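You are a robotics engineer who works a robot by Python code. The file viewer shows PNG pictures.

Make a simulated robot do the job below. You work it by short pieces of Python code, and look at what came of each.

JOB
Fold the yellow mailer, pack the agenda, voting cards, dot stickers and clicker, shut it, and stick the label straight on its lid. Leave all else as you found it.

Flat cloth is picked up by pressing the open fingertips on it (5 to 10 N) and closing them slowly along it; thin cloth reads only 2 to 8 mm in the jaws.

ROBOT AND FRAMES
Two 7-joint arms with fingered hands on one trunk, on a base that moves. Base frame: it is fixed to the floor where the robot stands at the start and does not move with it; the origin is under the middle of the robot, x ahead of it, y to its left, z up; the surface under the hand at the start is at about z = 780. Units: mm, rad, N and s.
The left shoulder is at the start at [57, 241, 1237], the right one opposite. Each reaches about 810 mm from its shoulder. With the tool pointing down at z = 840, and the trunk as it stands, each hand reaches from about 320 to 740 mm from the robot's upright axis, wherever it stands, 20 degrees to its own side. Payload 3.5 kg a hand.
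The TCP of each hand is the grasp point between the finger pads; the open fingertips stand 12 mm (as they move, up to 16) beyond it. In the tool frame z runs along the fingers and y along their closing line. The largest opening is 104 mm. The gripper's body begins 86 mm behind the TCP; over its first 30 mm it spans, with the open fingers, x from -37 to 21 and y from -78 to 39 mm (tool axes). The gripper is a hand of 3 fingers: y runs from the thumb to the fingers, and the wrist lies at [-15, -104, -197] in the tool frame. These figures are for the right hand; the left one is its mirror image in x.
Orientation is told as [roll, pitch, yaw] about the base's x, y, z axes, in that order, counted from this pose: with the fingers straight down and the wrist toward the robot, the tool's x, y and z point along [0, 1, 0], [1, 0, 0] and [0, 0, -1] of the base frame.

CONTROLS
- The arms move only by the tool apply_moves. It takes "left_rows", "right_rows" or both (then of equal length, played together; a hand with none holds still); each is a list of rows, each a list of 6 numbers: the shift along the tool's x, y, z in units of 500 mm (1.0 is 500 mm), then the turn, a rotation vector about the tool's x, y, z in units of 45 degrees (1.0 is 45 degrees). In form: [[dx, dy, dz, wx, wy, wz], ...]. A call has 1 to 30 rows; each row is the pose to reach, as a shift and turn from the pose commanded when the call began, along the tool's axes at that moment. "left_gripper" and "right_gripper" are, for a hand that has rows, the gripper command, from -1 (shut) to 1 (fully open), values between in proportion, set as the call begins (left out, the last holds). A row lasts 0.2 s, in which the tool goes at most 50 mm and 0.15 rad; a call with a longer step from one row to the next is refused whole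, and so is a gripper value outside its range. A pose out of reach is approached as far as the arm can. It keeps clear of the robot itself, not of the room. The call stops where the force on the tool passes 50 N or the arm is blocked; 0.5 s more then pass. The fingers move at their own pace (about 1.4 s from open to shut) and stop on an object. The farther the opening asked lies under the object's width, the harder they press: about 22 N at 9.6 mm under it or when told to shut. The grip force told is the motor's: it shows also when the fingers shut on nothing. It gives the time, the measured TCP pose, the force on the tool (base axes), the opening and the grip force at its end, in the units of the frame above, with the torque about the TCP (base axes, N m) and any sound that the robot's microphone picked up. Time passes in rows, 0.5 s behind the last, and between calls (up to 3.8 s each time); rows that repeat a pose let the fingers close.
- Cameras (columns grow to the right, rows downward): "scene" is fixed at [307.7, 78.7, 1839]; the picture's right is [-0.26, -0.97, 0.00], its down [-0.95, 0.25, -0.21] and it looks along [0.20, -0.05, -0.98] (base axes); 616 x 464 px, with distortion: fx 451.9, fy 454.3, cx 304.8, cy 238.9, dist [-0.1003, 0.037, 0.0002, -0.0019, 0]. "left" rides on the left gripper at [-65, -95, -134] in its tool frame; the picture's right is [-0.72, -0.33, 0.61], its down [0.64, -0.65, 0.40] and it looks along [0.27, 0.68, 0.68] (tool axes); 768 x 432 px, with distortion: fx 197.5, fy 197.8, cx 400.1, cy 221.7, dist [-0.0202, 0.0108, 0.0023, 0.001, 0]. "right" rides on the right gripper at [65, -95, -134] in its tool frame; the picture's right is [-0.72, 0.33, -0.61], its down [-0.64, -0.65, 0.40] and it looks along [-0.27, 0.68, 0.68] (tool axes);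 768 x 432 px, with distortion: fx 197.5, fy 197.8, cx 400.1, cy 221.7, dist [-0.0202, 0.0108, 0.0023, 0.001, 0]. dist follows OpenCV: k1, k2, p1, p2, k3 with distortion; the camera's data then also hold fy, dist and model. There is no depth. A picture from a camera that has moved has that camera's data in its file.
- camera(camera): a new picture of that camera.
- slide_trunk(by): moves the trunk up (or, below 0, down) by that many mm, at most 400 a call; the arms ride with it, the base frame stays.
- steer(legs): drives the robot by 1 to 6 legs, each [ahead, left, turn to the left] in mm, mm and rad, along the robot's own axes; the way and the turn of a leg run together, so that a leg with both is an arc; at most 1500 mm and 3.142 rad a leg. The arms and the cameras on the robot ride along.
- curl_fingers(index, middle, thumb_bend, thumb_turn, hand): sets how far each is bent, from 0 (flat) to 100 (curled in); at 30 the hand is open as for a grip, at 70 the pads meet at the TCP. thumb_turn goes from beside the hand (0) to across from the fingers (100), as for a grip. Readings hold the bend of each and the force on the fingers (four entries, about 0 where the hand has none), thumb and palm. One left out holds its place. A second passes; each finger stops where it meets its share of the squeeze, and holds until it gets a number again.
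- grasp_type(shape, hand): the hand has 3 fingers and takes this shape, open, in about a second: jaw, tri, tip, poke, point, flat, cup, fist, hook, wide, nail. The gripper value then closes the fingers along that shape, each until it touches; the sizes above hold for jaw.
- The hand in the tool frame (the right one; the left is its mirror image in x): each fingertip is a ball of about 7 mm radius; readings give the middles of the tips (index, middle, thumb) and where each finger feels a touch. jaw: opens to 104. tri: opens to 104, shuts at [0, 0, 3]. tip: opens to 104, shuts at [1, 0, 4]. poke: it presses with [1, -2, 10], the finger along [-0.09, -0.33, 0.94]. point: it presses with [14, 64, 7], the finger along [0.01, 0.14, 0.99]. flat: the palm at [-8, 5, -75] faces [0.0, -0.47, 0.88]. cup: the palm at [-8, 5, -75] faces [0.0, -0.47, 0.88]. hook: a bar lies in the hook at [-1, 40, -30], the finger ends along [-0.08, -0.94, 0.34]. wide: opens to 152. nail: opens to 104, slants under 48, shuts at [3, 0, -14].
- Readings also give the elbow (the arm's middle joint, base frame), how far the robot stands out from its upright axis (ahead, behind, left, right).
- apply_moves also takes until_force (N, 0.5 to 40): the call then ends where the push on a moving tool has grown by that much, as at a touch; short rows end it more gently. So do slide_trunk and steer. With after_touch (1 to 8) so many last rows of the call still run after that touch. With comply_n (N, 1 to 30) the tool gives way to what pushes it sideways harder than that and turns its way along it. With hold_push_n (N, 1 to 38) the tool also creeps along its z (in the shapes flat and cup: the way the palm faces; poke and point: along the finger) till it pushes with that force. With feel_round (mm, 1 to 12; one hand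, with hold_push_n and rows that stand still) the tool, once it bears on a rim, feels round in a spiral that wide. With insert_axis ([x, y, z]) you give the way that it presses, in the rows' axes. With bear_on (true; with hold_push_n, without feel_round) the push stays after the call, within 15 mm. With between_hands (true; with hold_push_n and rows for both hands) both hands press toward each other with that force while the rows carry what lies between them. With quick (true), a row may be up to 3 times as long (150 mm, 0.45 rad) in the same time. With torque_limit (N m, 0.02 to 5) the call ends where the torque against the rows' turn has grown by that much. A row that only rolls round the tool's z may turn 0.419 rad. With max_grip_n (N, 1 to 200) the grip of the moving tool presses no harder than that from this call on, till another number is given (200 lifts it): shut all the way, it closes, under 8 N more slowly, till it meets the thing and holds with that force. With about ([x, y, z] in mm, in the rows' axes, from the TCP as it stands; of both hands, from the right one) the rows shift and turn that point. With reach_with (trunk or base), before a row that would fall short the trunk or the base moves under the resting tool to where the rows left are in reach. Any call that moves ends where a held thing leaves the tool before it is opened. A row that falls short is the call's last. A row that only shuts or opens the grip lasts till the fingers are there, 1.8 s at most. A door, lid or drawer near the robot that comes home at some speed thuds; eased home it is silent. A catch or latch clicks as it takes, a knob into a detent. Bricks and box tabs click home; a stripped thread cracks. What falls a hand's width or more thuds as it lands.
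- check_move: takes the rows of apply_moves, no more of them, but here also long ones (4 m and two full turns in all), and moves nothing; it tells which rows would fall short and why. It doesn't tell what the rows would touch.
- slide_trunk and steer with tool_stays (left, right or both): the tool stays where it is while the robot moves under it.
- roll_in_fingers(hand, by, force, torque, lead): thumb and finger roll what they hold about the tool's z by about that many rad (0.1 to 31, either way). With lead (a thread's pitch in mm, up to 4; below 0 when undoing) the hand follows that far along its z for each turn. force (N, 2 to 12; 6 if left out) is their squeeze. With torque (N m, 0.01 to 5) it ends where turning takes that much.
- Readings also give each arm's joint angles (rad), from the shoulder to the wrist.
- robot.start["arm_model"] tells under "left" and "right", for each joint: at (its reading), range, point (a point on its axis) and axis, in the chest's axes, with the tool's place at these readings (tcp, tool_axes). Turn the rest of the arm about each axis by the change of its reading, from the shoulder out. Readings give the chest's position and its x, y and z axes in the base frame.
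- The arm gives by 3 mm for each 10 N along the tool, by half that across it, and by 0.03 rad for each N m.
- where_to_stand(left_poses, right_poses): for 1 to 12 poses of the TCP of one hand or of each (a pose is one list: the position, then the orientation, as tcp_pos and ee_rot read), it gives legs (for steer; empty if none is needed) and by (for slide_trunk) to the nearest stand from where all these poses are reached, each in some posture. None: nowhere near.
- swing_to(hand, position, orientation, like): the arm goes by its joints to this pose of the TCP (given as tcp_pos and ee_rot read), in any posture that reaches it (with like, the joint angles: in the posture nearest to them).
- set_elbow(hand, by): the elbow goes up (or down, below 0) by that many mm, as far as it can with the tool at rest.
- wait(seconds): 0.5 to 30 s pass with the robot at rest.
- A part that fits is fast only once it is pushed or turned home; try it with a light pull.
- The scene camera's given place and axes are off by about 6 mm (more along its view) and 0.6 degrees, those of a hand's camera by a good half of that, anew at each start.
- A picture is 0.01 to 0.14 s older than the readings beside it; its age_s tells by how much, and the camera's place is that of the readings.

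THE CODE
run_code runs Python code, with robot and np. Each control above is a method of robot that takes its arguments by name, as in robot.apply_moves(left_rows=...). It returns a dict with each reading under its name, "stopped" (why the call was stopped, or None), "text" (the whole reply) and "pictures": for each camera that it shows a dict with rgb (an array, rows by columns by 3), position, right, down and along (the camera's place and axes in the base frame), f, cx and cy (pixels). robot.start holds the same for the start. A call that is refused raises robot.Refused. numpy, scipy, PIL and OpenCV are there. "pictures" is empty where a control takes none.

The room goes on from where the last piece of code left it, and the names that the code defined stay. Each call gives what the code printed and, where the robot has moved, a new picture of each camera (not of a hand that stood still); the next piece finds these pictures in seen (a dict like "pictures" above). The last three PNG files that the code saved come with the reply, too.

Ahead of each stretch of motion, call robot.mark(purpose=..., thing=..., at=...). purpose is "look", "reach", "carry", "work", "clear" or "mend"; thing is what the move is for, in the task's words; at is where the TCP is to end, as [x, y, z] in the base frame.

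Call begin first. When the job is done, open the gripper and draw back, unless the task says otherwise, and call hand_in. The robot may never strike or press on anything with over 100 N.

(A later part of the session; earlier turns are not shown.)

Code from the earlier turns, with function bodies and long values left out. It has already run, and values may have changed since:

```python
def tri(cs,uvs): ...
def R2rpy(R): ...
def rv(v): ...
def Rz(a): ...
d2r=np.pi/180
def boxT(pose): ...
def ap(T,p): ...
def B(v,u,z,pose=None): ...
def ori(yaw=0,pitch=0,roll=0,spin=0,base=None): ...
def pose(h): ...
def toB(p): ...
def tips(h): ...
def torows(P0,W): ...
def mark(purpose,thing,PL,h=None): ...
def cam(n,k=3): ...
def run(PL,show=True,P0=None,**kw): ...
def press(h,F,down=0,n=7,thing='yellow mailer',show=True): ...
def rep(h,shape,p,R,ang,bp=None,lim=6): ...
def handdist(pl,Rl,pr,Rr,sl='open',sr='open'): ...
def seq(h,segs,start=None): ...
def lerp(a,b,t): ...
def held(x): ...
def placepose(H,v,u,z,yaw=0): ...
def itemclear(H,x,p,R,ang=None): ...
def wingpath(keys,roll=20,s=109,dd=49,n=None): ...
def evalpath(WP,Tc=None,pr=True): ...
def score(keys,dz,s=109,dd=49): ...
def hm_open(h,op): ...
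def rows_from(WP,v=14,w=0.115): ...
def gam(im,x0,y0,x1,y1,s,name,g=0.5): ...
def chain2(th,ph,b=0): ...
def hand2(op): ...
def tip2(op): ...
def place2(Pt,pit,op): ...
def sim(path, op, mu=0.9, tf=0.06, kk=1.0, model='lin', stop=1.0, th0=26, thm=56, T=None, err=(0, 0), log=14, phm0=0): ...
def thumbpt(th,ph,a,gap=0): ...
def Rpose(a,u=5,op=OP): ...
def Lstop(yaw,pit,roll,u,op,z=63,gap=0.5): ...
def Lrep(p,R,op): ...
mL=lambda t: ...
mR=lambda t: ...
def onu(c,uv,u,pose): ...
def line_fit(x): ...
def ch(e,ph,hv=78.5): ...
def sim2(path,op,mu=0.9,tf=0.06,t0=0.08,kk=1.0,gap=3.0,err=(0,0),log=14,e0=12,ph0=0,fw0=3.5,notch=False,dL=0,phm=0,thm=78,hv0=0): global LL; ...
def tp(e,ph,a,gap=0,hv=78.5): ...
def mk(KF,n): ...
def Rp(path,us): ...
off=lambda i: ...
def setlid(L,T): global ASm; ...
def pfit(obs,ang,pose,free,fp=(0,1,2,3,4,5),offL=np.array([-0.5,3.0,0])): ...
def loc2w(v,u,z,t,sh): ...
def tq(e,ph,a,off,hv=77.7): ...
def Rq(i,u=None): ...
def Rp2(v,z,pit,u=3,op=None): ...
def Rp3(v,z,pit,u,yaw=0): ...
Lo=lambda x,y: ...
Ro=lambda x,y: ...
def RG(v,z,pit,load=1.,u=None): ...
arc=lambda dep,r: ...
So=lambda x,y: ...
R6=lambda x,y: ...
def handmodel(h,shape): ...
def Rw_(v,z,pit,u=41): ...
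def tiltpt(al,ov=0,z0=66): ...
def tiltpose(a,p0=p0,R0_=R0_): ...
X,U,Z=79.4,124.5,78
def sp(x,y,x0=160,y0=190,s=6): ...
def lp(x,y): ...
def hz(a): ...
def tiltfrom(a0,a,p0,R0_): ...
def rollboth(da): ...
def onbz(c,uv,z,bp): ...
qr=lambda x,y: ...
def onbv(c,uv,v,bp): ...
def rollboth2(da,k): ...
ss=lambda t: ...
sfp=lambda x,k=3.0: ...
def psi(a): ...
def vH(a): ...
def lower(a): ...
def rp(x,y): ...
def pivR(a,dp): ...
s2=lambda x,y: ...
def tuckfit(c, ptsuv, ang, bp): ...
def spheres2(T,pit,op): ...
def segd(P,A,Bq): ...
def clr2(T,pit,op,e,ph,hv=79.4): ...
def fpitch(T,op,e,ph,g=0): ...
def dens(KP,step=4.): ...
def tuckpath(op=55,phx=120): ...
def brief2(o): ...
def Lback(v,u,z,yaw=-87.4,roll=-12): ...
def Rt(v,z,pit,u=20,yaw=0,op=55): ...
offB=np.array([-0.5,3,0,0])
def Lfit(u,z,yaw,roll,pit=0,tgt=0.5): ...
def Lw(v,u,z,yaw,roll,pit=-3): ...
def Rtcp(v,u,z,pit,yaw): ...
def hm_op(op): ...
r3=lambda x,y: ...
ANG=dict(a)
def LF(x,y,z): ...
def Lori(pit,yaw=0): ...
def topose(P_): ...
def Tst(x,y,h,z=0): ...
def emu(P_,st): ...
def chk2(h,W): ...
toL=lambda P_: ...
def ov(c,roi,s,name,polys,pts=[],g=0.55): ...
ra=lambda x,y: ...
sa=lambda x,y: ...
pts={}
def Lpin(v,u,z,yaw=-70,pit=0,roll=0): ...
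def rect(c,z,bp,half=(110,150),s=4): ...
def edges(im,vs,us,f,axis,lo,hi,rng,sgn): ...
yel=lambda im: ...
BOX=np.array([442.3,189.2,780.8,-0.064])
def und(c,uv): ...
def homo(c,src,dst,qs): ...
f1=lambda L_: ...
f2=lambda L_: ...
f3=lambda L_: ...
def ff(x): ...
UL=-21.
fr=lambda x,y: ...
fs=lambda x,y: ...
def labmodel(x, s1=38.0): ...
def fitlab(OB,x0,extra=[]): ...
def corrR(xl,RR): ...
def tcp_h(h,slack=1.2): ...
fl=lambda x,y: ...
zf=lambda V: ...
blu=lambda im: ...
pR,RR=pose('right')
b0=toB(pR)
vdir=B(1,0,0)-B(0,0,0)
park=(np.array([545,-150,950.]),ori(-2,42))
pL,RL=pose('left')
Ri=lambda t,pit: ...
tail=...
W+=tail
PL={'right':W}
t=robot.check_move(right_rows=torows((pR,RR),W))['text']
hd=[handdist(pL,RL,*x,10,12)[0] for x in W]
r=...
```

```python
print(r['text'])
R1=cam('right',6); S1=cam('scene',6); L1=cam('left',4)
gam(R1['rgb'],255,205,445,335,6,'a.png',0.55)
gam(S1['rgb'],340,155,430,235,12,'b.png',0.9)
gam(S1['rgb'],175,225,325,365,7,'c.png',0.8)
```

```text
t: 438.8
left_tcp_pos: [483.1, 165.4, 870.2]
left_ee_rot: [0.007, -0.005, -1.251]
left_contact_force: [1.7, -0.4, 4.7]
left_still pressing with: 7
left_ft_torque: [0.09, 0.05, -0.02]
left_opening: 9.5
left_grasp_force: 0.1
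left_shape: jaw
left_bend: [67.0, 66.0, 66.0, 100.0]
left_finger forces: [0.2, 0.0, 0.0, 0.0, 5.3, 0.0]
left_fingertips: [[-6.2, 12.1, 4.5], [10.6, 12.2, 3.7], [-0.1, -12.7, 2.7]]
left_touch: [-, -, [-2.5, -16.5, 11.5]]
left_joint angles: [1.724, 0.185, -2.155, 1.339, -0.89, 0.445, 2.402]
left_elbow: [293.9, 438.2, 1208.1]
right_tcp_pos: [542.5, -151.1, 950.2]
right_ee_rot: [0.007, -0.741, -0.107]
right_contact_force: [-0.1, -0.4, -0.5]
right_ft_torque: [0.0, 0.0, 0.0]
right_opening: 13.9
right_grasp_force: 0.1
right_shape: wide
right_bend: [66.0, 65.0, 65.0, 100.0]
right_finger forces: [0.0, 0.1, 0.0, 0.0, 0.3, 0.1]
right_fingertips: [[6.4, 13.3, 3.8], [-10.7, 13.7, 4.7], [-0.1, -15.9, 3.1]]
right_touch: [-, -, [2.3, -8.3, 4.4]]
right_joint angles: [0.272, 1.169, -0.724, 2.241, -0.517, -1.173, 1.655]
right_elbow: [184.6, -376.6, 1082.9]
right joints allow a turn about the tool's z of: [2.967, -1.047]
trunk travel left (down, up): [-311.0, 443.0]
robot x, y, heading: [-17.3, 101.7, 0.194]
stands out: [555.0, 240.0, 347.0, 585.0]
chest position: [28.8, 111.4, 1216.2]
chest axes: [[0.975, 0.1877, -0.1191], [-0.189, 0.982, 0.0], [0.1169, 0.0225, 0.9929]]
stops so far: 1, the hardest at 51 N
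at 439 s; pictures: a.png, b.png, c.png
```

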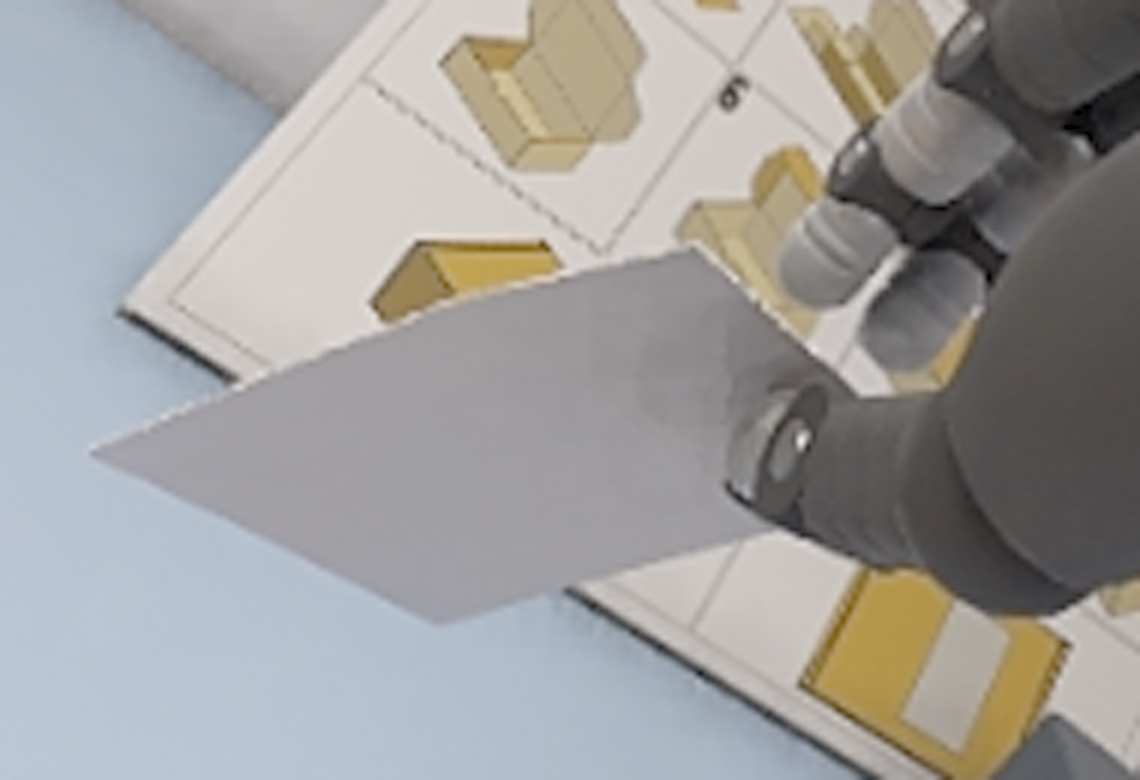

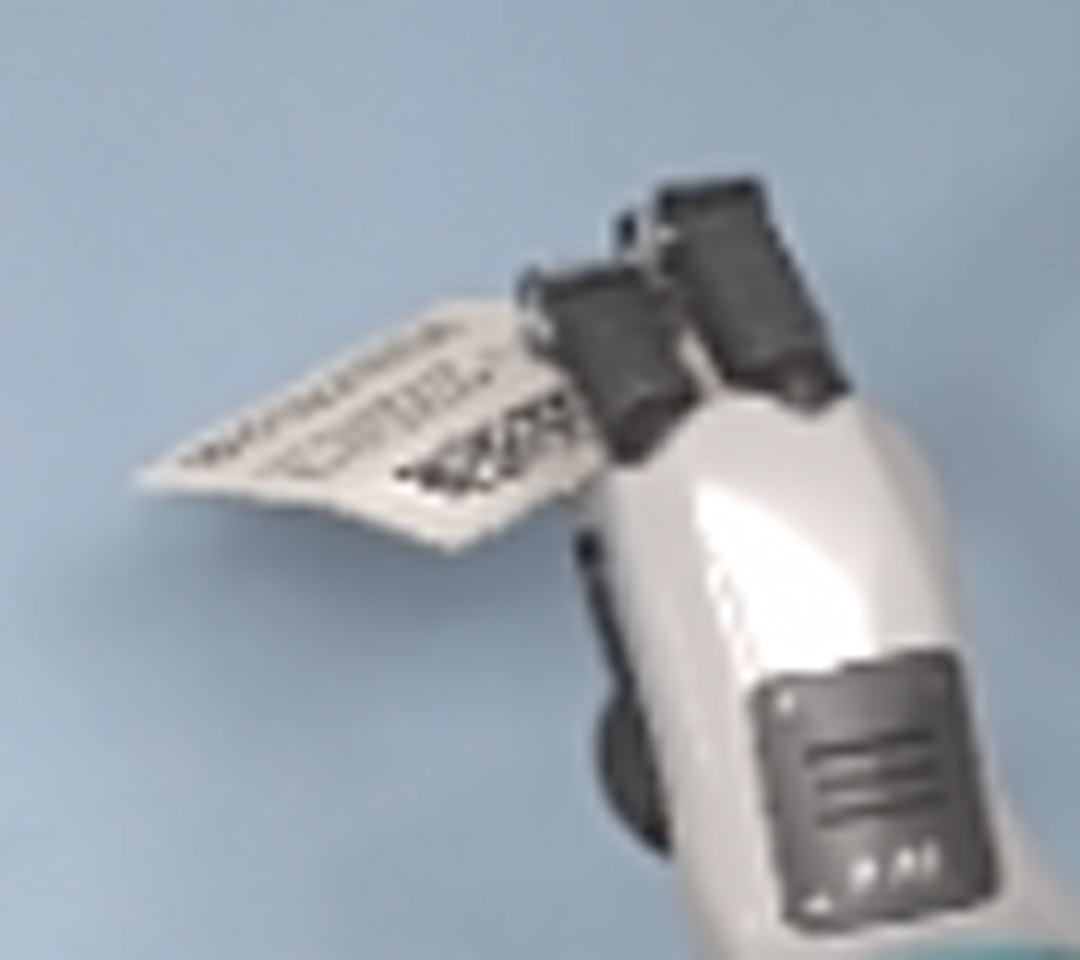

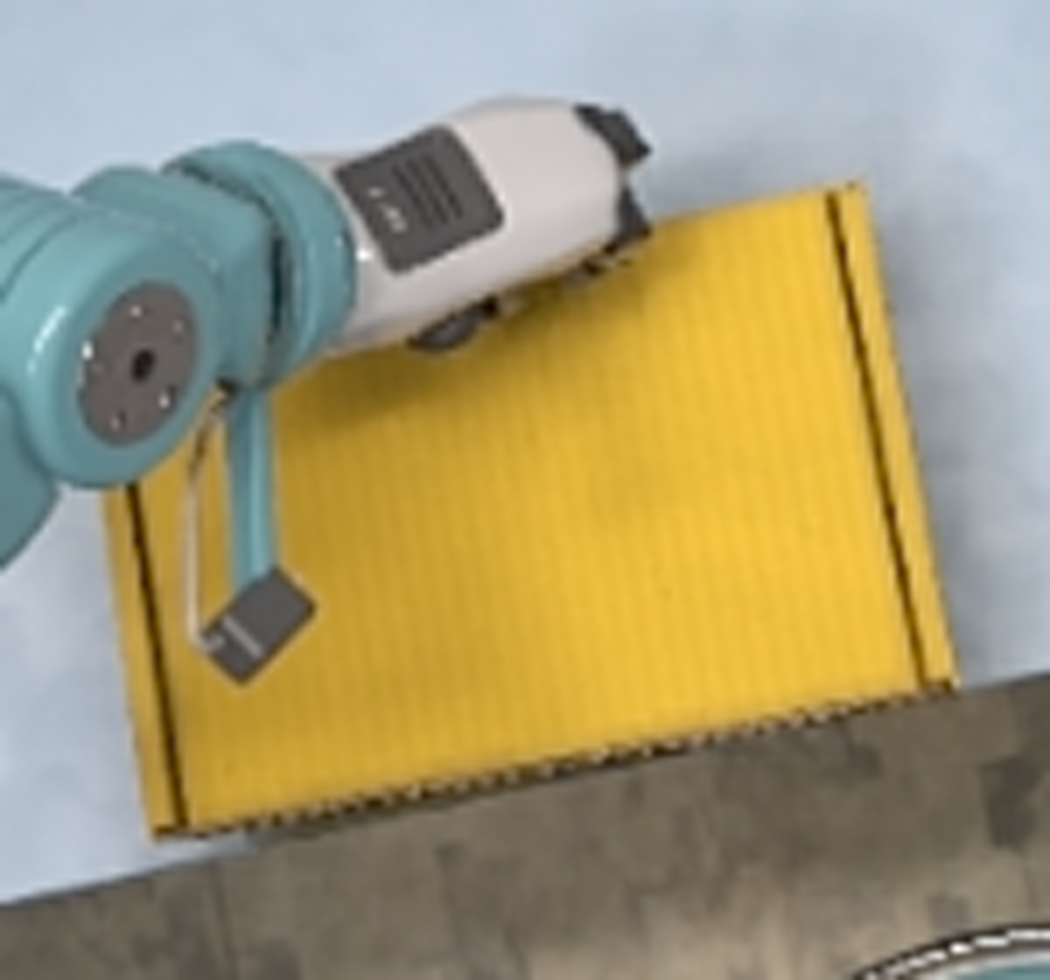

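```python
fr=lambda x,y:(255+x/6-0.5,205+y/6-0.5); fs=lambda x,y:(340+x/12-0.5,155+y/12-0.5)
pR,RR=pose('right')
OB={'NL':[(R1,fr(695,245)),(S1,fs(455,552))],'FL':[(R1,fr(86,452)),(S1,fs(130,487))],'FR':[(R1,fr(440,627)),(S1,fs(440,298))]}
for k,o in OB.items():
    P_,e=tri([c for c,_ in o],[u for _,u in o]); pts[k]=P_; print(k,toB(P_).round(1),'tool',((P_-pR)@RR).round(1),np.round(e,1))
xl3=fitlab(OB,np.r_[toB(pR)+[-10,0,0],0.4,0,0.9,0.2,0.05])
M=labmodel(xl3); print(((ap(boxT(BOX),M.reshape(-1,3))-pR)@RR).round(1))
s3=lambda x,y:(175+x/7,225+y/7); l3=lambda x,y:(380+x/3.4,100+y/3.4)
obs=[(S1,'floor',[X+1,-U,Z],s3(866,178)),(S1,'floor',[-X-1,-U,Z],s3(961,691)),(S1,'floor',[-X-1,U,Z],s3(152,840)),(L1,'floor',[X+1,-U,Z],l3(73,290)),(L1,'floor',[-X-1,-U,Z],l3(606,0))]
a,p=pfit(obs,ANG,BOX,['back'],fp=(0,1,3)); BOX2=p[:4]; print(toB(p[:3]).round(1))
```

```text
NL [ 102.7 -302.7  175.5] tool [ 29.8 -10.9 -18. ] [0.3 0.3]
FL [ 150.4 -266.    82. ] tool [ 67.8 -40.   82.4] [0.1 0.1]
FR [ 178.8 -335.5   68. ] tool [ -0.6 -26.4 113.4] [1. 1.]
near centre [ 116.2 -337.6  169.1] yaw,roll,slope,b1,b2 [21.4  9.9 45.  16.1  8.3] res 1.0
[[ 29.7 -10.9 -18.2]
 [-39.    2.6  11.3]
 [ 44.5 -12.   16.7]
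 [-24.2   1.5  46.3]
 [ 56.9 -23.4  50.8]
 [-11.8  -9.9  80.4]
 [ 67.7 -39.9  83.3]
 [ -1.  -26.4 112.9]]
[418.05  190.673 780.8    -0.083   0.      0.   ] {'back': 90.0} res [0.8 0.9 0.5 1.3 1.3]
[-24.3  -0.1   0. ]
at 439 s; pictures: none, as the robot has not moved
```

```python
BOX=np.array(BOX2,float)
pL,RL=pose('left'); pR,RR=pose('right')
WL_=seq('left',[([(pL+[0,0,25],RL),Lpin(62,70,170,-62)],26,0.1,2)],start=(pL,RL)); PL={'left':WL_,'right':[(pR,RR)]*len(WL_)}
t=robot.check_move(left_rows=torows((pL,RL),WL_))['text']; print(len(WL_),t[:60])
mark('mend','label',PL,'left')
r=run(PL,P0={'left':(pL,RL),'right':(pR,RR)},right_gripper=-1,max_grip_n=9)
print(r['right_fingertips'],r.get('right_touch'))
R1=cam('right',6); S1=cam('scene',6); L1=cam('left',4)
gam(R1['rgb'],255,205,445,335,6,'a.png',0.55)
gam(S1['rgb'],340,155,430,235,12,'b.png',0.9)
gam(S1['rgb'],175,225,325,365,7,'c.png',0.8)
```

```text
7 every row is in reach
left fingertips at the last pose, as n
t 440.9 stopped: None {}
  l box [ 60.5  70.4 169.8] rot [-0.    0.   -1.16] F [-0.7, -1.0, -0.3] T [-0.01, 0.01, -0.02] open 10.8 grip 0.0 ff [0.0, 0.0, 0.0, 0.0, 0.0, 0.0] q [ 1.93  0.45 -2.16  1.52 -0.84  0.56  2.41]
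  r box [ 152.3 -330.1  169.5] rot [ 0.01 -0.74 -0.11] F [-0.1, 0.0, 0.7] T [0.01, -0.02, 0.01] open 0.0 grip 9.4 ff [4.5, 3.0, 0.0, 0.0, 7.0, 0.0] q [ 0.27  1.17 -0.72  2.24 -0.52 -1.18  1.65]
  >> ['stops so far: 1, the hardest at 51 N']
[[6.8, 6.5, 4.2], [-11.3, 6.5, 4.1], [0.6, -5.4, 1.7]] [[7.7, 0.6, 2.9], [-12.5, 1.0, 2.7], [0.6, -0.5, 2.5]]
at 441 s; pictures: scene, right, left, a.png, b.png, c.png
```

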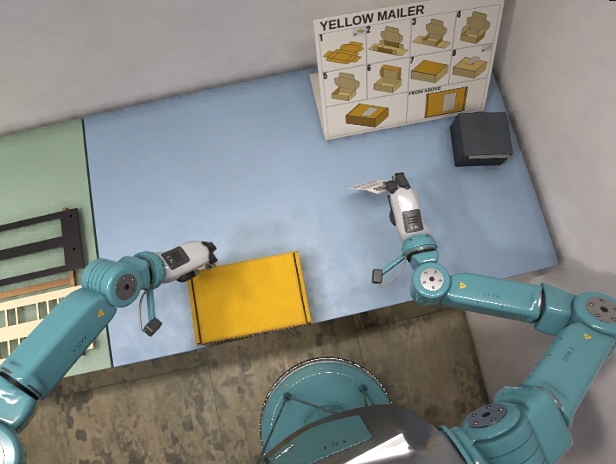

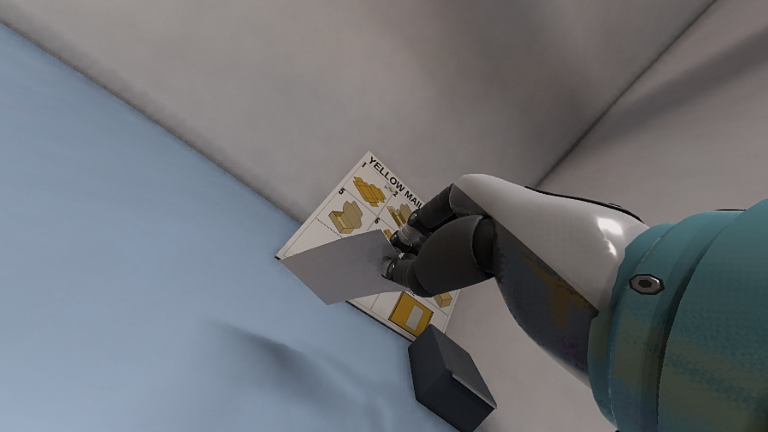

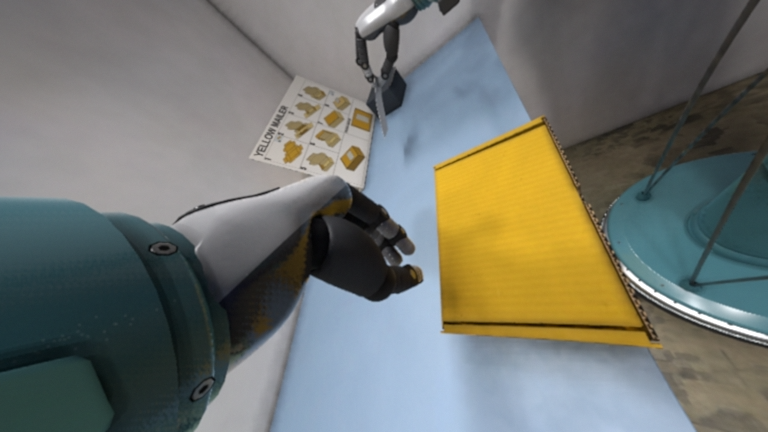

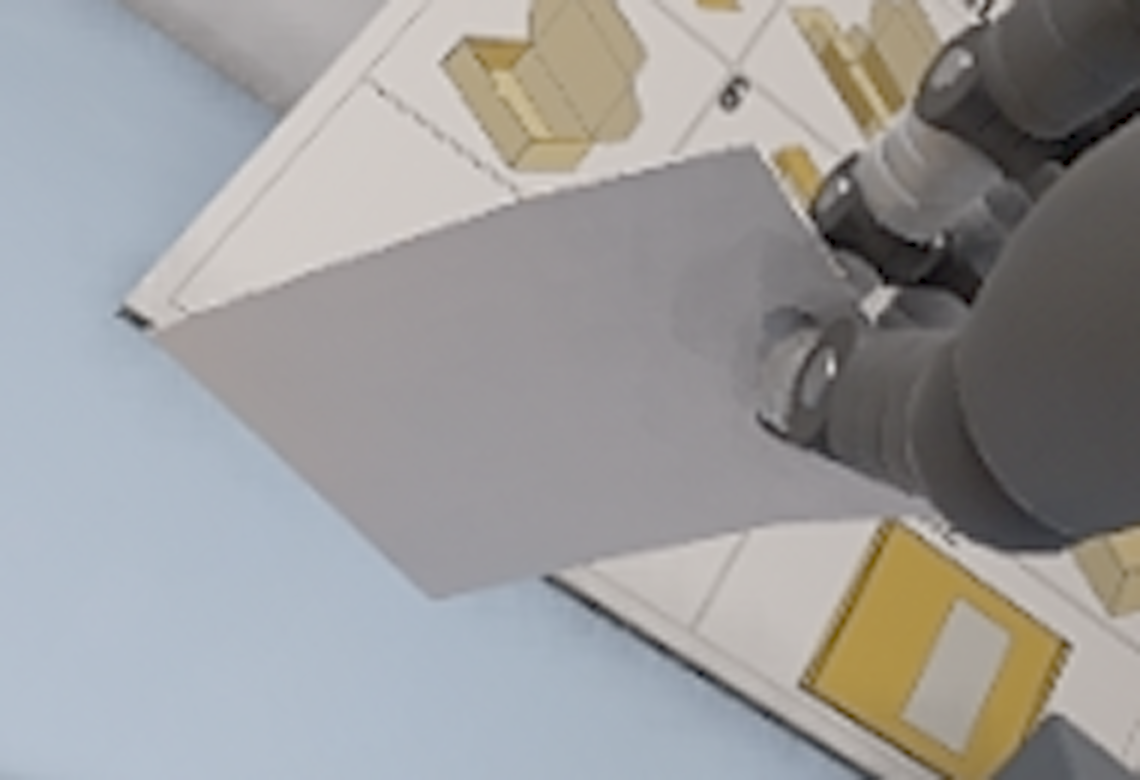

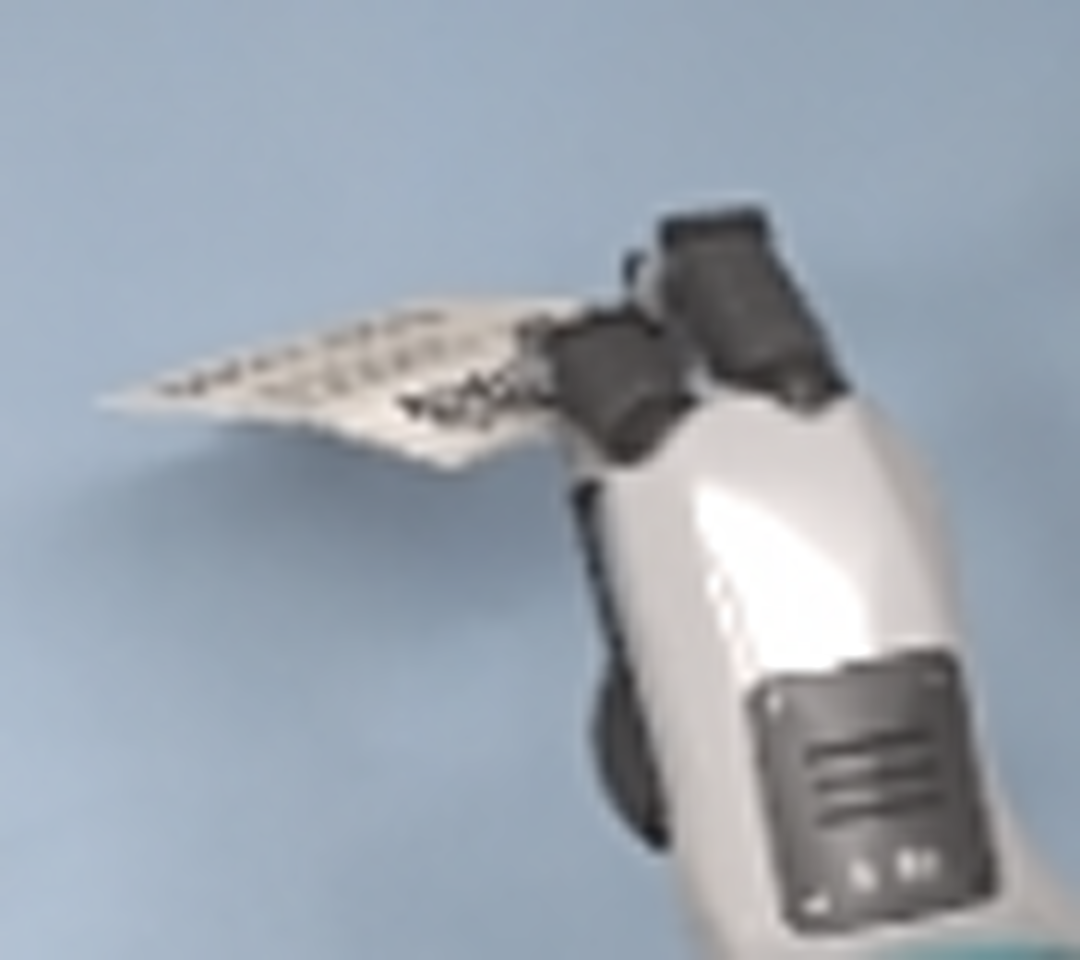

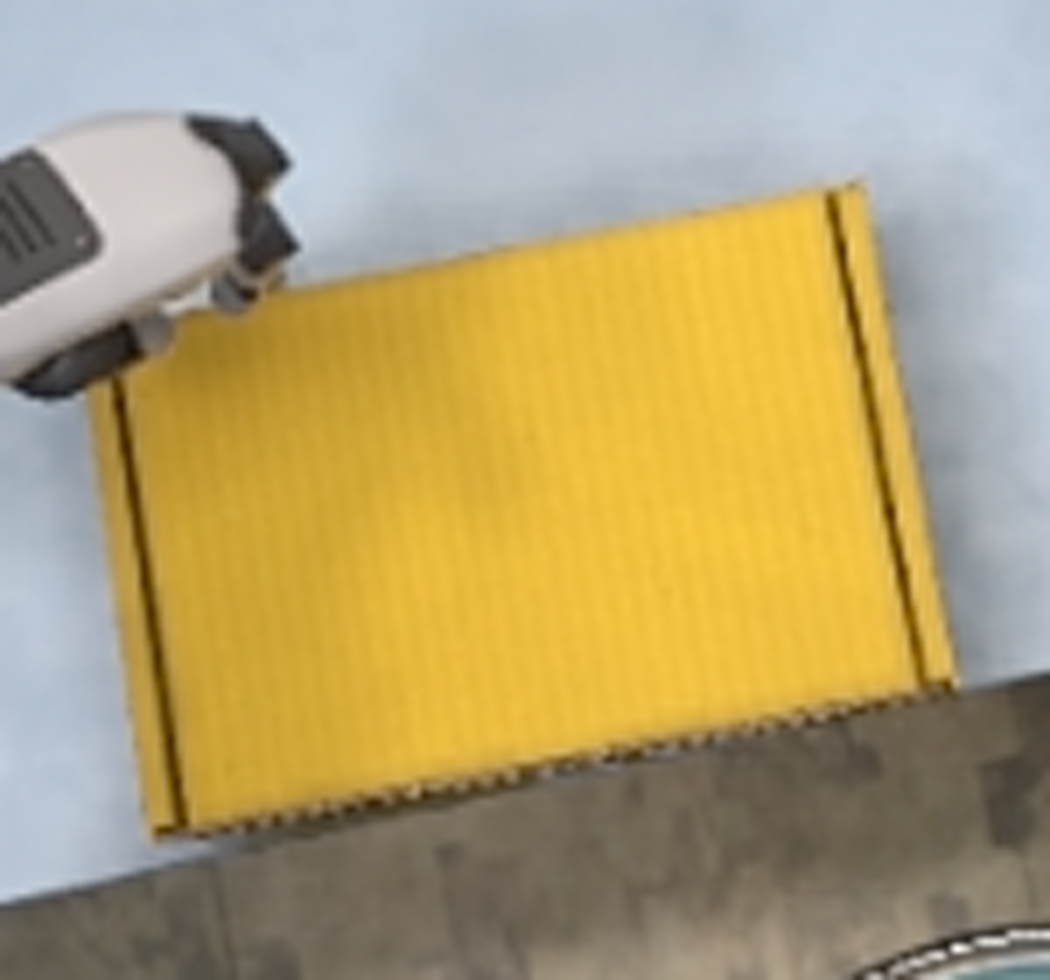

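```python
pR,RR=pose('right')
OB={'NL':[(R1,fr(752,143)),(S1,fs(450,473))],'FL':[(R1,fr(149,333)),(S1,fs(92,404))],'FR':[(R1,fr(435,601)),(S1,fs(410,297))]}
xl4=fitlab(OB,np.r_[toB(pR)+[-10,0,0],0.4,0.2,0.9,0.2,0.05])
Rl=Rz(BOX[3])@Rz(xl4[3])@rv([xl4[4],0,0])@rv([0,xl4[5],0])  # near strip frame in base
G_R=RR.T@Rl; G_p=RR.T@(B(*xl4[:3])-pR); print('strip axes in tool',G_R.T.round(2),G_p.round(1))
def handfor(nv,nu,nz,slope,G_R=None,G_p=None):
    G_R=globals()['G_R'] if G_R is None else G_R; G_p=globals()['G_p'] if G_p is None else G_p
    R=Rz(BOX[3])@rv([0,slope*d2r,0])@G_R.T; return B(nv,nu,nz)-R@G_p,R
for sl in (30,36,42):
    P_=handfor(-46,UL,114,sl); print(sl,toB(P_[0]).round(1),np.degrees(R2rpy(P_[1])).round(0),'wrist',(P_[0]+P_[1]@[-15,-104,-197]).round(0),'cam',(P_[0]+P_[1]@[65,-95,-134]).round(0),rep('right',13,*P_,ANG,BOX,20))
for st in [(-17.3,101.7,0.194,0),(-50,150,0.194,0),(-70,200,0.1,0),(-70,230,-0.1,0),(-70,260,-0.2,0),(-60,260,-0.35,0),(-90,200,0.0,0)]:
    W=[emu(x,st) for x in (handfor(20,-170,195,38),handfor(-25,UL,175,34),handfor(-46,UL,114,34),handfor(-76,UL,112,34))]
    oL=[chk2('left',[emu(x,st) for x in (Lpin(45,40,150,y),Lpin(45,UL,86,y),Lpin(-45,UL,82,y))])[:60] for y in (-70,)]
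    print(st,chk2('right',W),'| L',oL)
```

```text
near centre [ 151.4 -335.   175.6] yaw,roll,slope,b1,b2 [13.2 18.1 48.8 12.6  5.4] res 2.3
strip axes in tool [[ 0.39 -0.06  0.92]
 [ 0.92  0.03 -0.38]
 [-0.01  1.    0.06]] [-4.9  3.6 -5.1]
30 [-41.8 -18.6 107.8] [-26. -63.  -1.] wrist [165. 252. 878.] cam [252. 295. 845.] {'front/thumb': 5.5, 'lid/thumb': 7.7, 'tuck/thumb': 8.6}
36 [-42.5 -18.6 107.4] [-26. -57.  -1.] wrist [165. 252. 901.] cam [247. 295. 859.] {'front/thumb': 8.1, 'lid/thumb': 9.7, 'tuck/thumb': 11.6}
42 [-43.2 -18.6 107.1] [-25. -51.  -2.] wrist [166. 252. 923.] cam [244. 295. 873.] {'front/thumb': 11.0, 'lid/thumb': 11.6, 'tuck/thumb': 13.6}
(-17.3, 101.7, 0.194, 0) right short: row 3, 4 (row 3: the arm would meet the robot's body; short by 35.0 mm and 0.0 rad; no clear posture reache | L ['every row is in reach']
(-50, 150, 0.194, 0) every row is in reach | L ['every row is in reach']
(-70, 200, 0.1, 0) every row is in reach | L ['every row is in reach']
(-70, 230, -0.1, 0) every row is in reach | L ['every row is in reach']
(-70, 260, -0.2, 0) every row is in reach | L ['every row is in reach']
(-60, 260, -0.35, 0) every row is in reach | L ['every row is in reach']
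(-90, 200, 0.0, 0) every row is in reach | L ['every row is in reach']
at 441 s; pictures: scene
```

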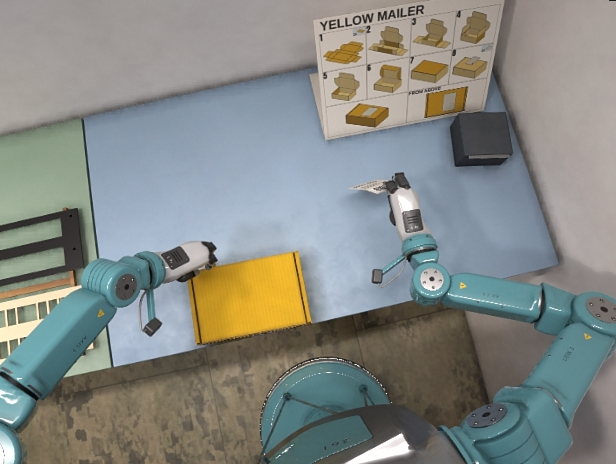

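```python
S1=cam('scene',8)
im,vs,us=rect(S1,78,BOX)
print('back',edges(im,vs,us,yel,'v',70,92,range(-100,41,10),1),'left',edges(im,vs,us,yel,'u',118,135,range(-65,40,10),1),'right',edges(im,vs,us,yel,'u',-135,-118,range(-65,66,10),-1))
tm=np.array([10.6,12.2,3.7])
def Lm(v,u,z,yaw=-65,roll=10,pit=0):
    R=ori(yaw,pit,roll); return B(v,u,z)-R@tm,R
for yaw,roll in ((-65,10),(-50,10),(-65,5),(-80,10)):
    Wp=[Lm(-40,45,150,yaw,roll*0.4),Lm(-98,5,120,yaw,roll),Lm(-102,-10,75,yaw,roll),Lm(-98,-12,52,yaw,roll),Lm(-88.5,-12,52,yaw,roll),Lm(-25,-12,52,yaw,roll)]
    print(yaw,roll,chk2('left',Wp),rep('left',10,*Wp[4],ANG,BOX+offB,8))
# later poses with the box 62 mm further back and turned up to 12 degrees
for dy in (0,12):
    Bs=BOX.copy(); BOX=np.r_[B(62,0,0)[:2],Bs[2],Bs[3]+dy*d2r]
    print(dy,chk2('right',[handfor(20,-170,195,38),handfor(-25,UL,175,34),handfor(-46,UL,114,34),handfor(-76,UL,112,34)]),chk2('left',[Lpin(45,40,150,-65-dy),Lpin(48,UL,86,-65-dy),Lpin(-45,UL,82,-65-dy)]))
    BOX=Bs
```

```text
back (78.0, 0.32) left (124.6, 0.1) right (-124.9, 0.27)
-65 10 every row is in reach {'front/middle': -5.9, 'lid/middle': -2.2, 'tuck/middle': -2.7}
-50 10 every row is in reach {'front/index': 4.0, 'front/middle': -8.9, 'lid/index': 6.5, 'lid/middle': -5.5, 'tuck/index': 6.5, 'tuck/middle': -7.1}
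-65 5 every row is in reach {'front/middle': -7.5, 'lid/middle': -3.5, 'tuck/middle': -4.2}
-80 10 every row is in reach {'front/middle': -0.1, 'lid/middle': 2.4, 'tuck/middle': 2.0}
0 every row is in reach every row is in reach
12 every row is in reach every row is in reach
at 441 s; pictures: scene
```

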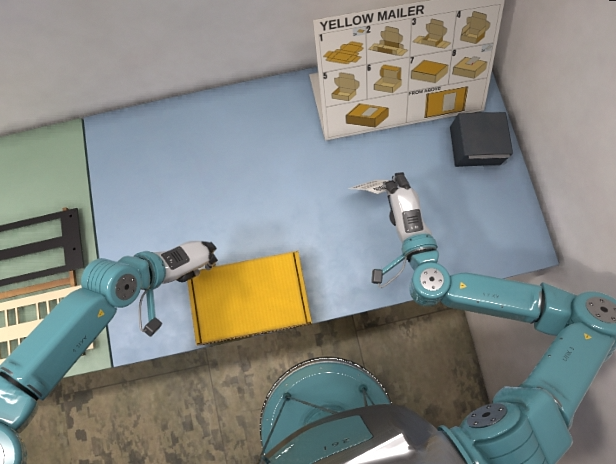

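```python
yaw,roll=-86,13
W1_=[Lm(-30,48,150,-72,5),Lm(-96,8,128,yaw,roll),Lm(-104,-6,80,yaw,roll),Lm(-100,-8,53,yaw,roll),Lm(-90,-8,52,yaw,roll)]
pL,RL=pose('left')
WL_=seq('left',[(W1_,28,0.12,2),([Lm(-26,-8,52,yaw,roll)],10,0.1,0),([Lm(-35,-8,58,yaw,roll),Lm(-36,0,120,yaw,10),Lm(20,70,165,-72,3),Lpin(100,110,175,-62)],30,0.12,2)],start=(pL,RL))
PL={'left':WL_}; t=robot.check_move(left_rows=torows((pL,RL),WL_[:30]))['text']; print(len(WL_),t[:160])
print([rep('left',10,*x,ANG,BOX+offB,6) for x in WL_[:13]]); print(min(handdist(*x,*pose('right'),10,0)[0] for x in WL_))
if t.startswith('every') and len(WL_)<=30:
    robot.mark(purpose='mend',thing='yellow mailer',at=[round(float(x),1) for x in WL_[-1][0]])
    r=run(PL,P0={'left':(pL,RL)})
    S1=cam('scene',8); L1=cam('left',5)
    gam(L1['rgb'],300,0,768,432,2.2,'b.png',0.6)
    gam(S1['rgb'],160,190,320,350,6,'c.png',0.7)
```

```text
31 every row is in reach
left fingertips at the last pose, as now bent (base frame): [[519.0, 276.0, 954.0], [533.0, 282.0, 954.0], [514.0, 301.0, 955.0]]
[{}, {}, {}, {}, {}, {}, {}, {}, {}, {}, {}, {'front/middle': 2.3, 'tuck/middle': 5.1}, {'front/middle': -2.2, 'lid/middle': 2.3, 'tuck/middle': 0.6}]
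203.7
at 441 s; pictures: scene
```

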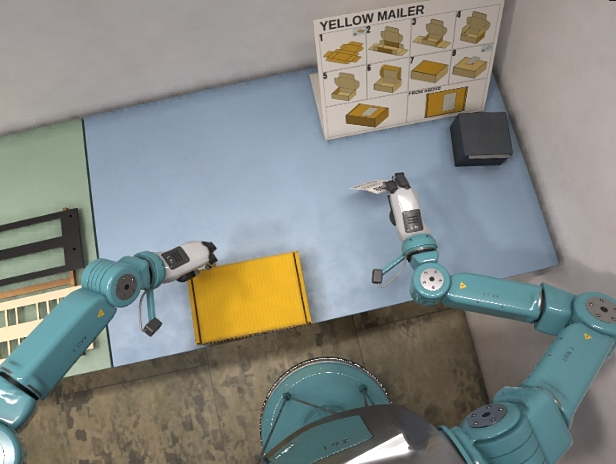

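```python
WL_=seq('left',[(W1_,32,0.13,2),([Lm(-26,-8,52,yaw,roll)],10,0.1,0),([Lm(-36,-8,58,yaw,roll),Lm(-37,0,120,yaw,10),Lm(20,70,165,-72,3),Lpin(100,110,175,-62)],34,0.13,2)],start=(pL,RL))
PL={'left':WL_}; t=robot.check_move(left_rows=torows((pL,RL),WL_[:30]))['text']; print(len(WL_),t[:60])
print([rep('left',10,*x,ANG,BOX+offB,6) for x in WL_[:11]])
if t.startswith('every') and len(WL_)<=30:
    mark('mend','yellow mailer',PL)
    r=run(PL,P0={'left':(pL,RL)})
    S1=cam('scene',8); L1=cam('left',5)
    gam(L1['rgb'],300,0,768,432,2.2,'b.png',0.6)
    gam(S1['rgb'],160,190,320,350,6,'c.png',0.7)
```

```text
28 every row is in reach
left fingertips at the last pose, as n
[{}, {}, {}, {}, {}, {}, {}, {}, {}, {'front/middle': 2.3, 'tuck/middle': 5.1}, {'front/middle': -2.2, 'lid/middle': 2.3, 'tuck/middle': 0.6}]
t 447.3 stopped: None {}
  l box [100.7 108.  179.6] rot [-0.01 -0.   -1.17] F [0.4, 0.4, -0.1] T [-0.01, -0.01, 0.02] open 10.8 grip 0.1 ff [0.0, 0.0, 0.1, 0.0, 0.0, 0.0] q [ 1.61  0.49 -1.64  1.25 -1.18  0.94  2.39]
  r box [ 152.3 -331.5  169.5] rot [ 0.   -0.73 -0.1 ] F [0.2, 0.3, 0.1] T [0.0, -0.03, -0.02] open 0.0 grip 8.8 ff [4.7, 3.3, 0.1, 0.0, 7.2, 0.0] q [ 0.28  1.16 -0.73  2.24 -0.51 -1.17  1.64]
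  >> ['stops so far: 1, the hardest at 51 N']
at 447 s; pictures: scene, left, b.png, c.png
```

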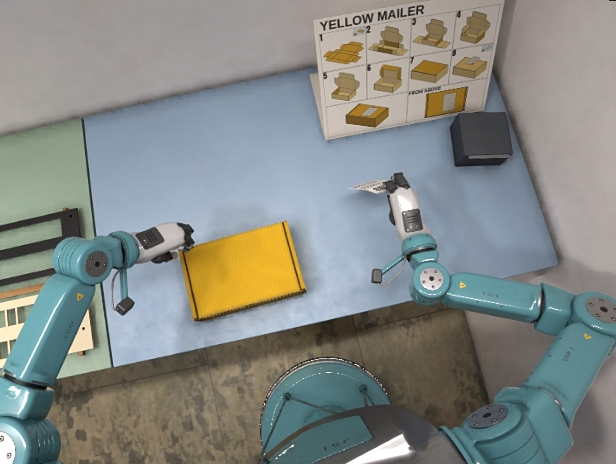

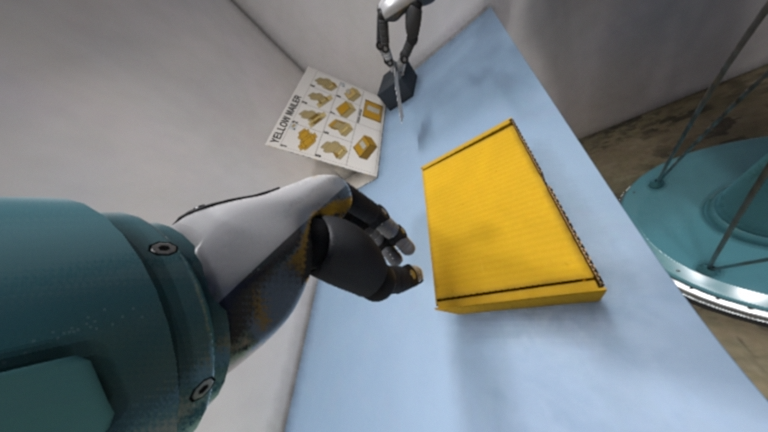

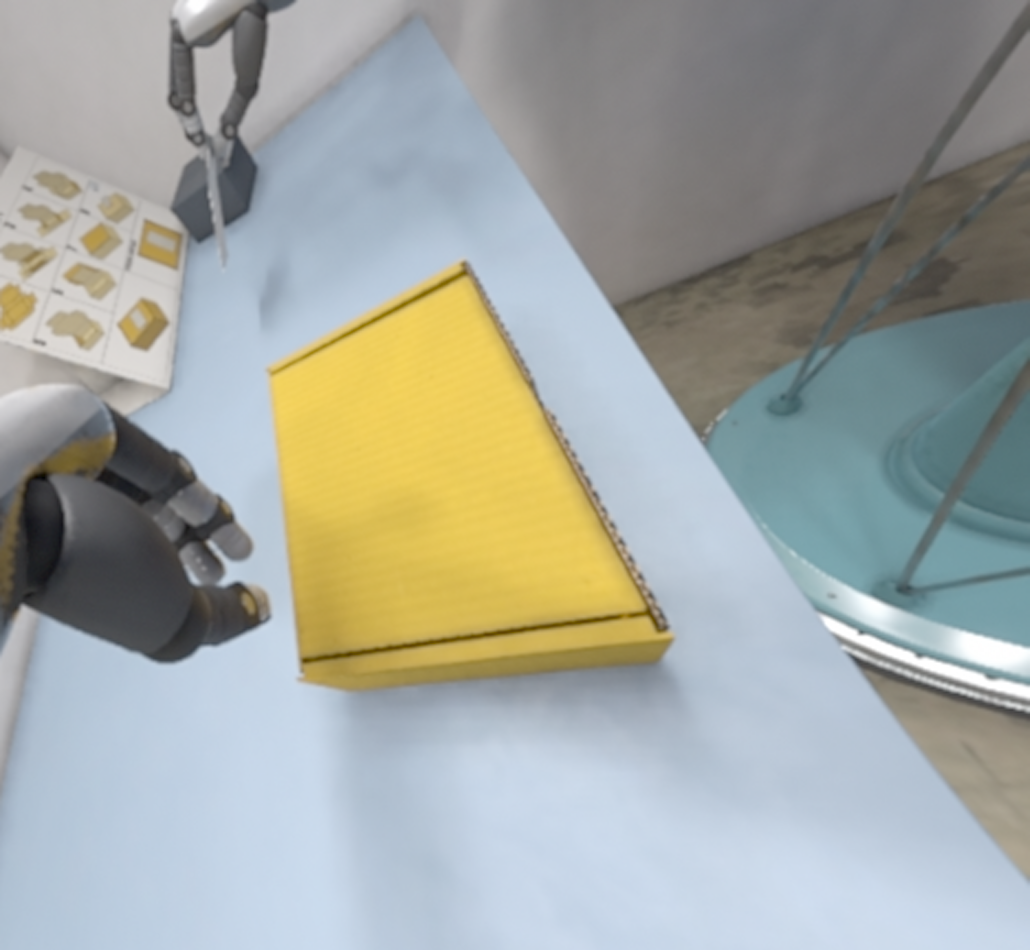

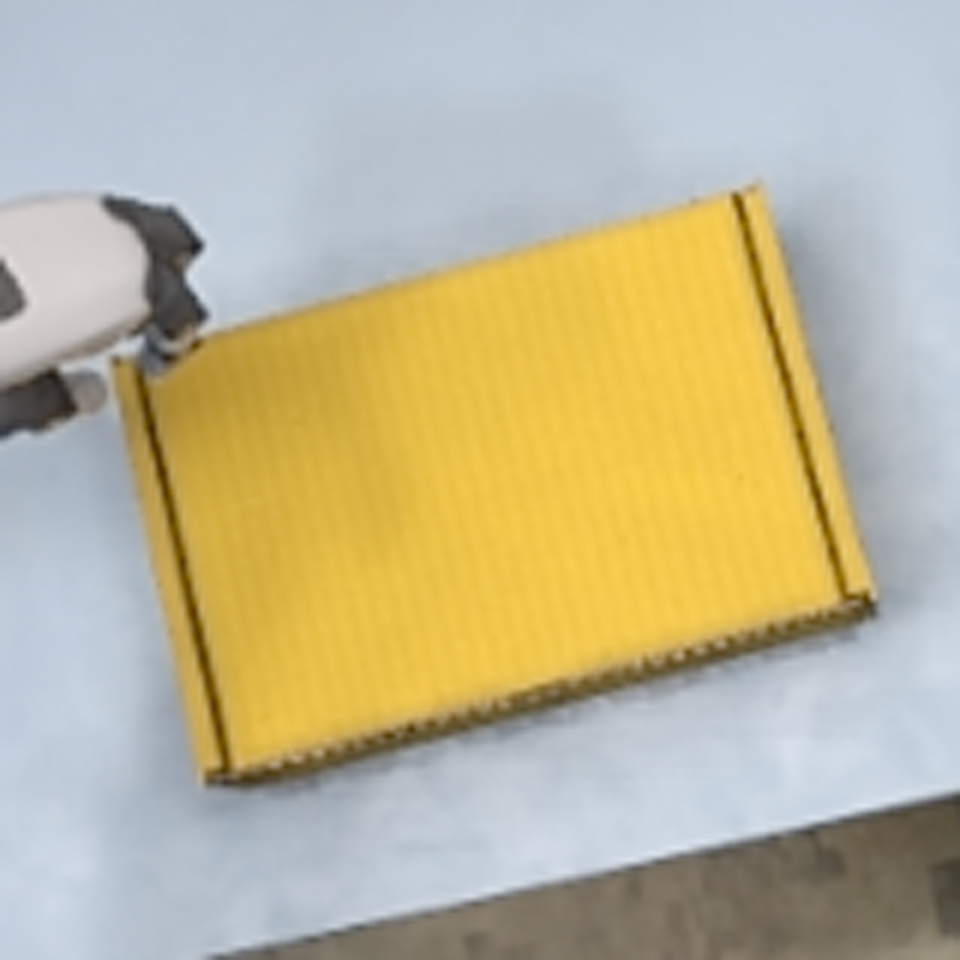

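```python
obs=[(S1,'floor',[X+1,-U,Z],sp(764,181)),(S1,'floor',[X+1,U,Z],sp(111,358)),
(S1,'floor',[-X-1,-U,Z],sp(878,604)),(S1,'floor',[-X-1,U,Z],sp(203,786)),
(L1,'floor',[X+1,U,0],lp(352,691)),(L1,'floor',[X+1,U,Z],lp(299,680)),(L1,'floor',[-X-1,U,0],lp(660,661)),(L1,'floor',[-X-1,U,Z],lp(673,638)),(L1,'floor',[-X-1,-U,Z],lp(467,260)),(L1,'floor',[X+1,-U,Z],lp(268,369))]
a,p=pfit(obs,ANG,np.r_[484,190,780.8,0.0],['back'],fp=(0,1,3)); BOX=np.array(p[:4])
im,vs,us=rect(S1,78,BOX)
eb,el,er=edges(im,vs,us,yel,'v',70,92,range(-100,81,10),1),edges(im,vs,us,yel,'u',118,135,range(-65,56,10),1),edges(im,vs,us,yel,'u',-135,-118,range(-65,66,10),-1); print(eb,el,er)
BOX=np.r_[B(eb[0]-78.4,(el[0]+er[0])/2,0)[:2],780.8,BOX[3]+d2r*(2*eb[1]+el[1]+er[1])/4]; print(BOX)
pR,RR=pose('right')
hov=handfor(-27.5,UL,165,32)
W=seq('right',[([(pR+[0,30,25],lerp((pR,RR),hov,0.15)[1]),(B(10,-140,200),lerp((pR,RR),hov,0.7)[1]),(hov[0]+[0,-10,14],hov[1]),hov],32,0.1,2)],start=(pR,RR))
W=[lerp((pR,RR),W[0],0.4)]+W[:-1]+[lerp(W[-2],W[-1],0.7),W[-1]]
PL={'right':W}; t=robot.check_move(right_rows=torows((pR,RR),W))['text']; print(len(W),t[:160],min(handdist(*pose('left'),*x,10,0)[0] for x in W))
Mt=(ap(boxT(BOX2),labmodel(xl4).reshape(-1,3))-pR)@RR
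print([toB(p_+Mt[6:]@R_.T).round(0)[:,1:].tolist() for p_,R_ in W[::2]])
```

```text
[479.459 188.972 780.8    -0.002   0.      0.   ] {'back': 90.0} res [0.6 1.  0.5 0.9 1.  1.4 2.1 2.2 2.  1.3]
(78.2, 0.27) (126.3, -0.18) (-122.7, 0.26)
[479.262 190.772 780.8     0.001]
15 every row is in reach
right fingertips at the last pose, as now bent (base frame): [[465.0, 178.0, 940.0], [460.0, 163.0, 944.0], [456.0, 172.0, 933.0]] 84.2
[[[-269.0, 99.0], [-340.0, 76.0]], [[-243.0, 115.0], [-316.0, 95.0]], [[-191.0, 122.0], [-265.0, 106.0]], [[-138.0, 124.0], [-213.0, 113.0]], [[-85.0, 122.0], [-161.0, 115.0]], [[-33.0, 113.0], [-109.0, 110.0]], [[12.0, 98.0], [-64.0, 98.0]], [[19.0, 90.0], [-57.0, 89.0]]]
at 447 s; pictures: scene
```

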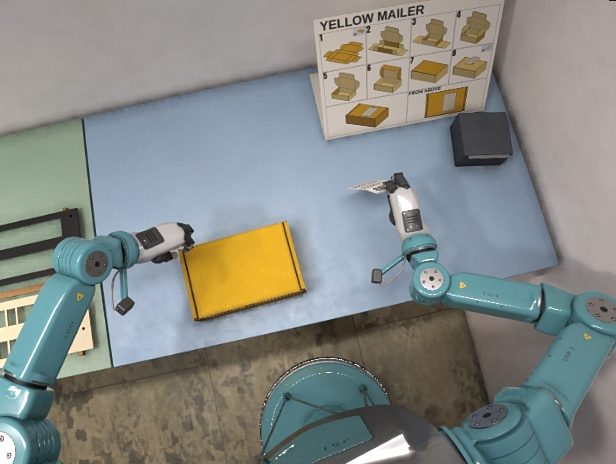

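```python
hov=handfor(-27.5,UL,169,32)
W=seq('right',[([(pR+[0,30,25],lerp((pR,RR),hov,0.15)[1]),(B(10,-140,200),lerp((pR,RR),hov,0.7)[1]),(hov[0]+[0,-10,12],hov[1]),hov],32,0.1,2)],start=(pR,RR))
W=[lerp((pR,RR),W[0],0.4)]+W[:-1]+[lerp(W[-2],W[-1],0.7),W[-1]]
PL={'right':W}; mark('mend','label',PL)
r=run(PL,P0={'right':(pR,RR)}); print(r['right_fingertips'])
R1=cam('right',5); S1=cam('scene',8); L1=cam('left',6)
gam(R1['rgb'],260,200,430,340,7,'a.png',0.5)
gam(L1['rgb'],420,90,560,240,7,'b.png',0.9)
gam(S1['rgb'],215,225,285,300,14,'c.png',1.0)
```

```text
t 450.8 stopped: None {}
  l box [ 47.9  99.7 179.2] rot [ 0.    0.   -1.16] F [0.5, -0.5, -0.2] T [0.0, -0.02, -0.02] open 10.8 grip 0.0 ff [0.0, 0.0, 0.1, 0.1, 0.1, 0.0] q [ 1.61  0.49 -1.64  1.26 -1.18  0.94  2.39]
  r box [-21.5 -16.  162.5] rot [-0.46 -1.07  0.08] F [0.1, 0.4, 0.2] T [-0.01, 0.06, -0.03] open 0.0 grip 9.0 ff [4.4, 3.4, 0.0, 0.0, 7.3, 0.0] q [ 0.61 -0.06 -1.38  1.46 -1.31 -1.84  1.25]
  >> ['stops so far: 1, the hardest at 51 N']
[[5.2, 5.4, 3.9], [-10.2, 5.5, 3.2], [0.6, -5.4, 1.7]]
at 451 s; pictures: scene, right, a.png, b.png, c.png
```

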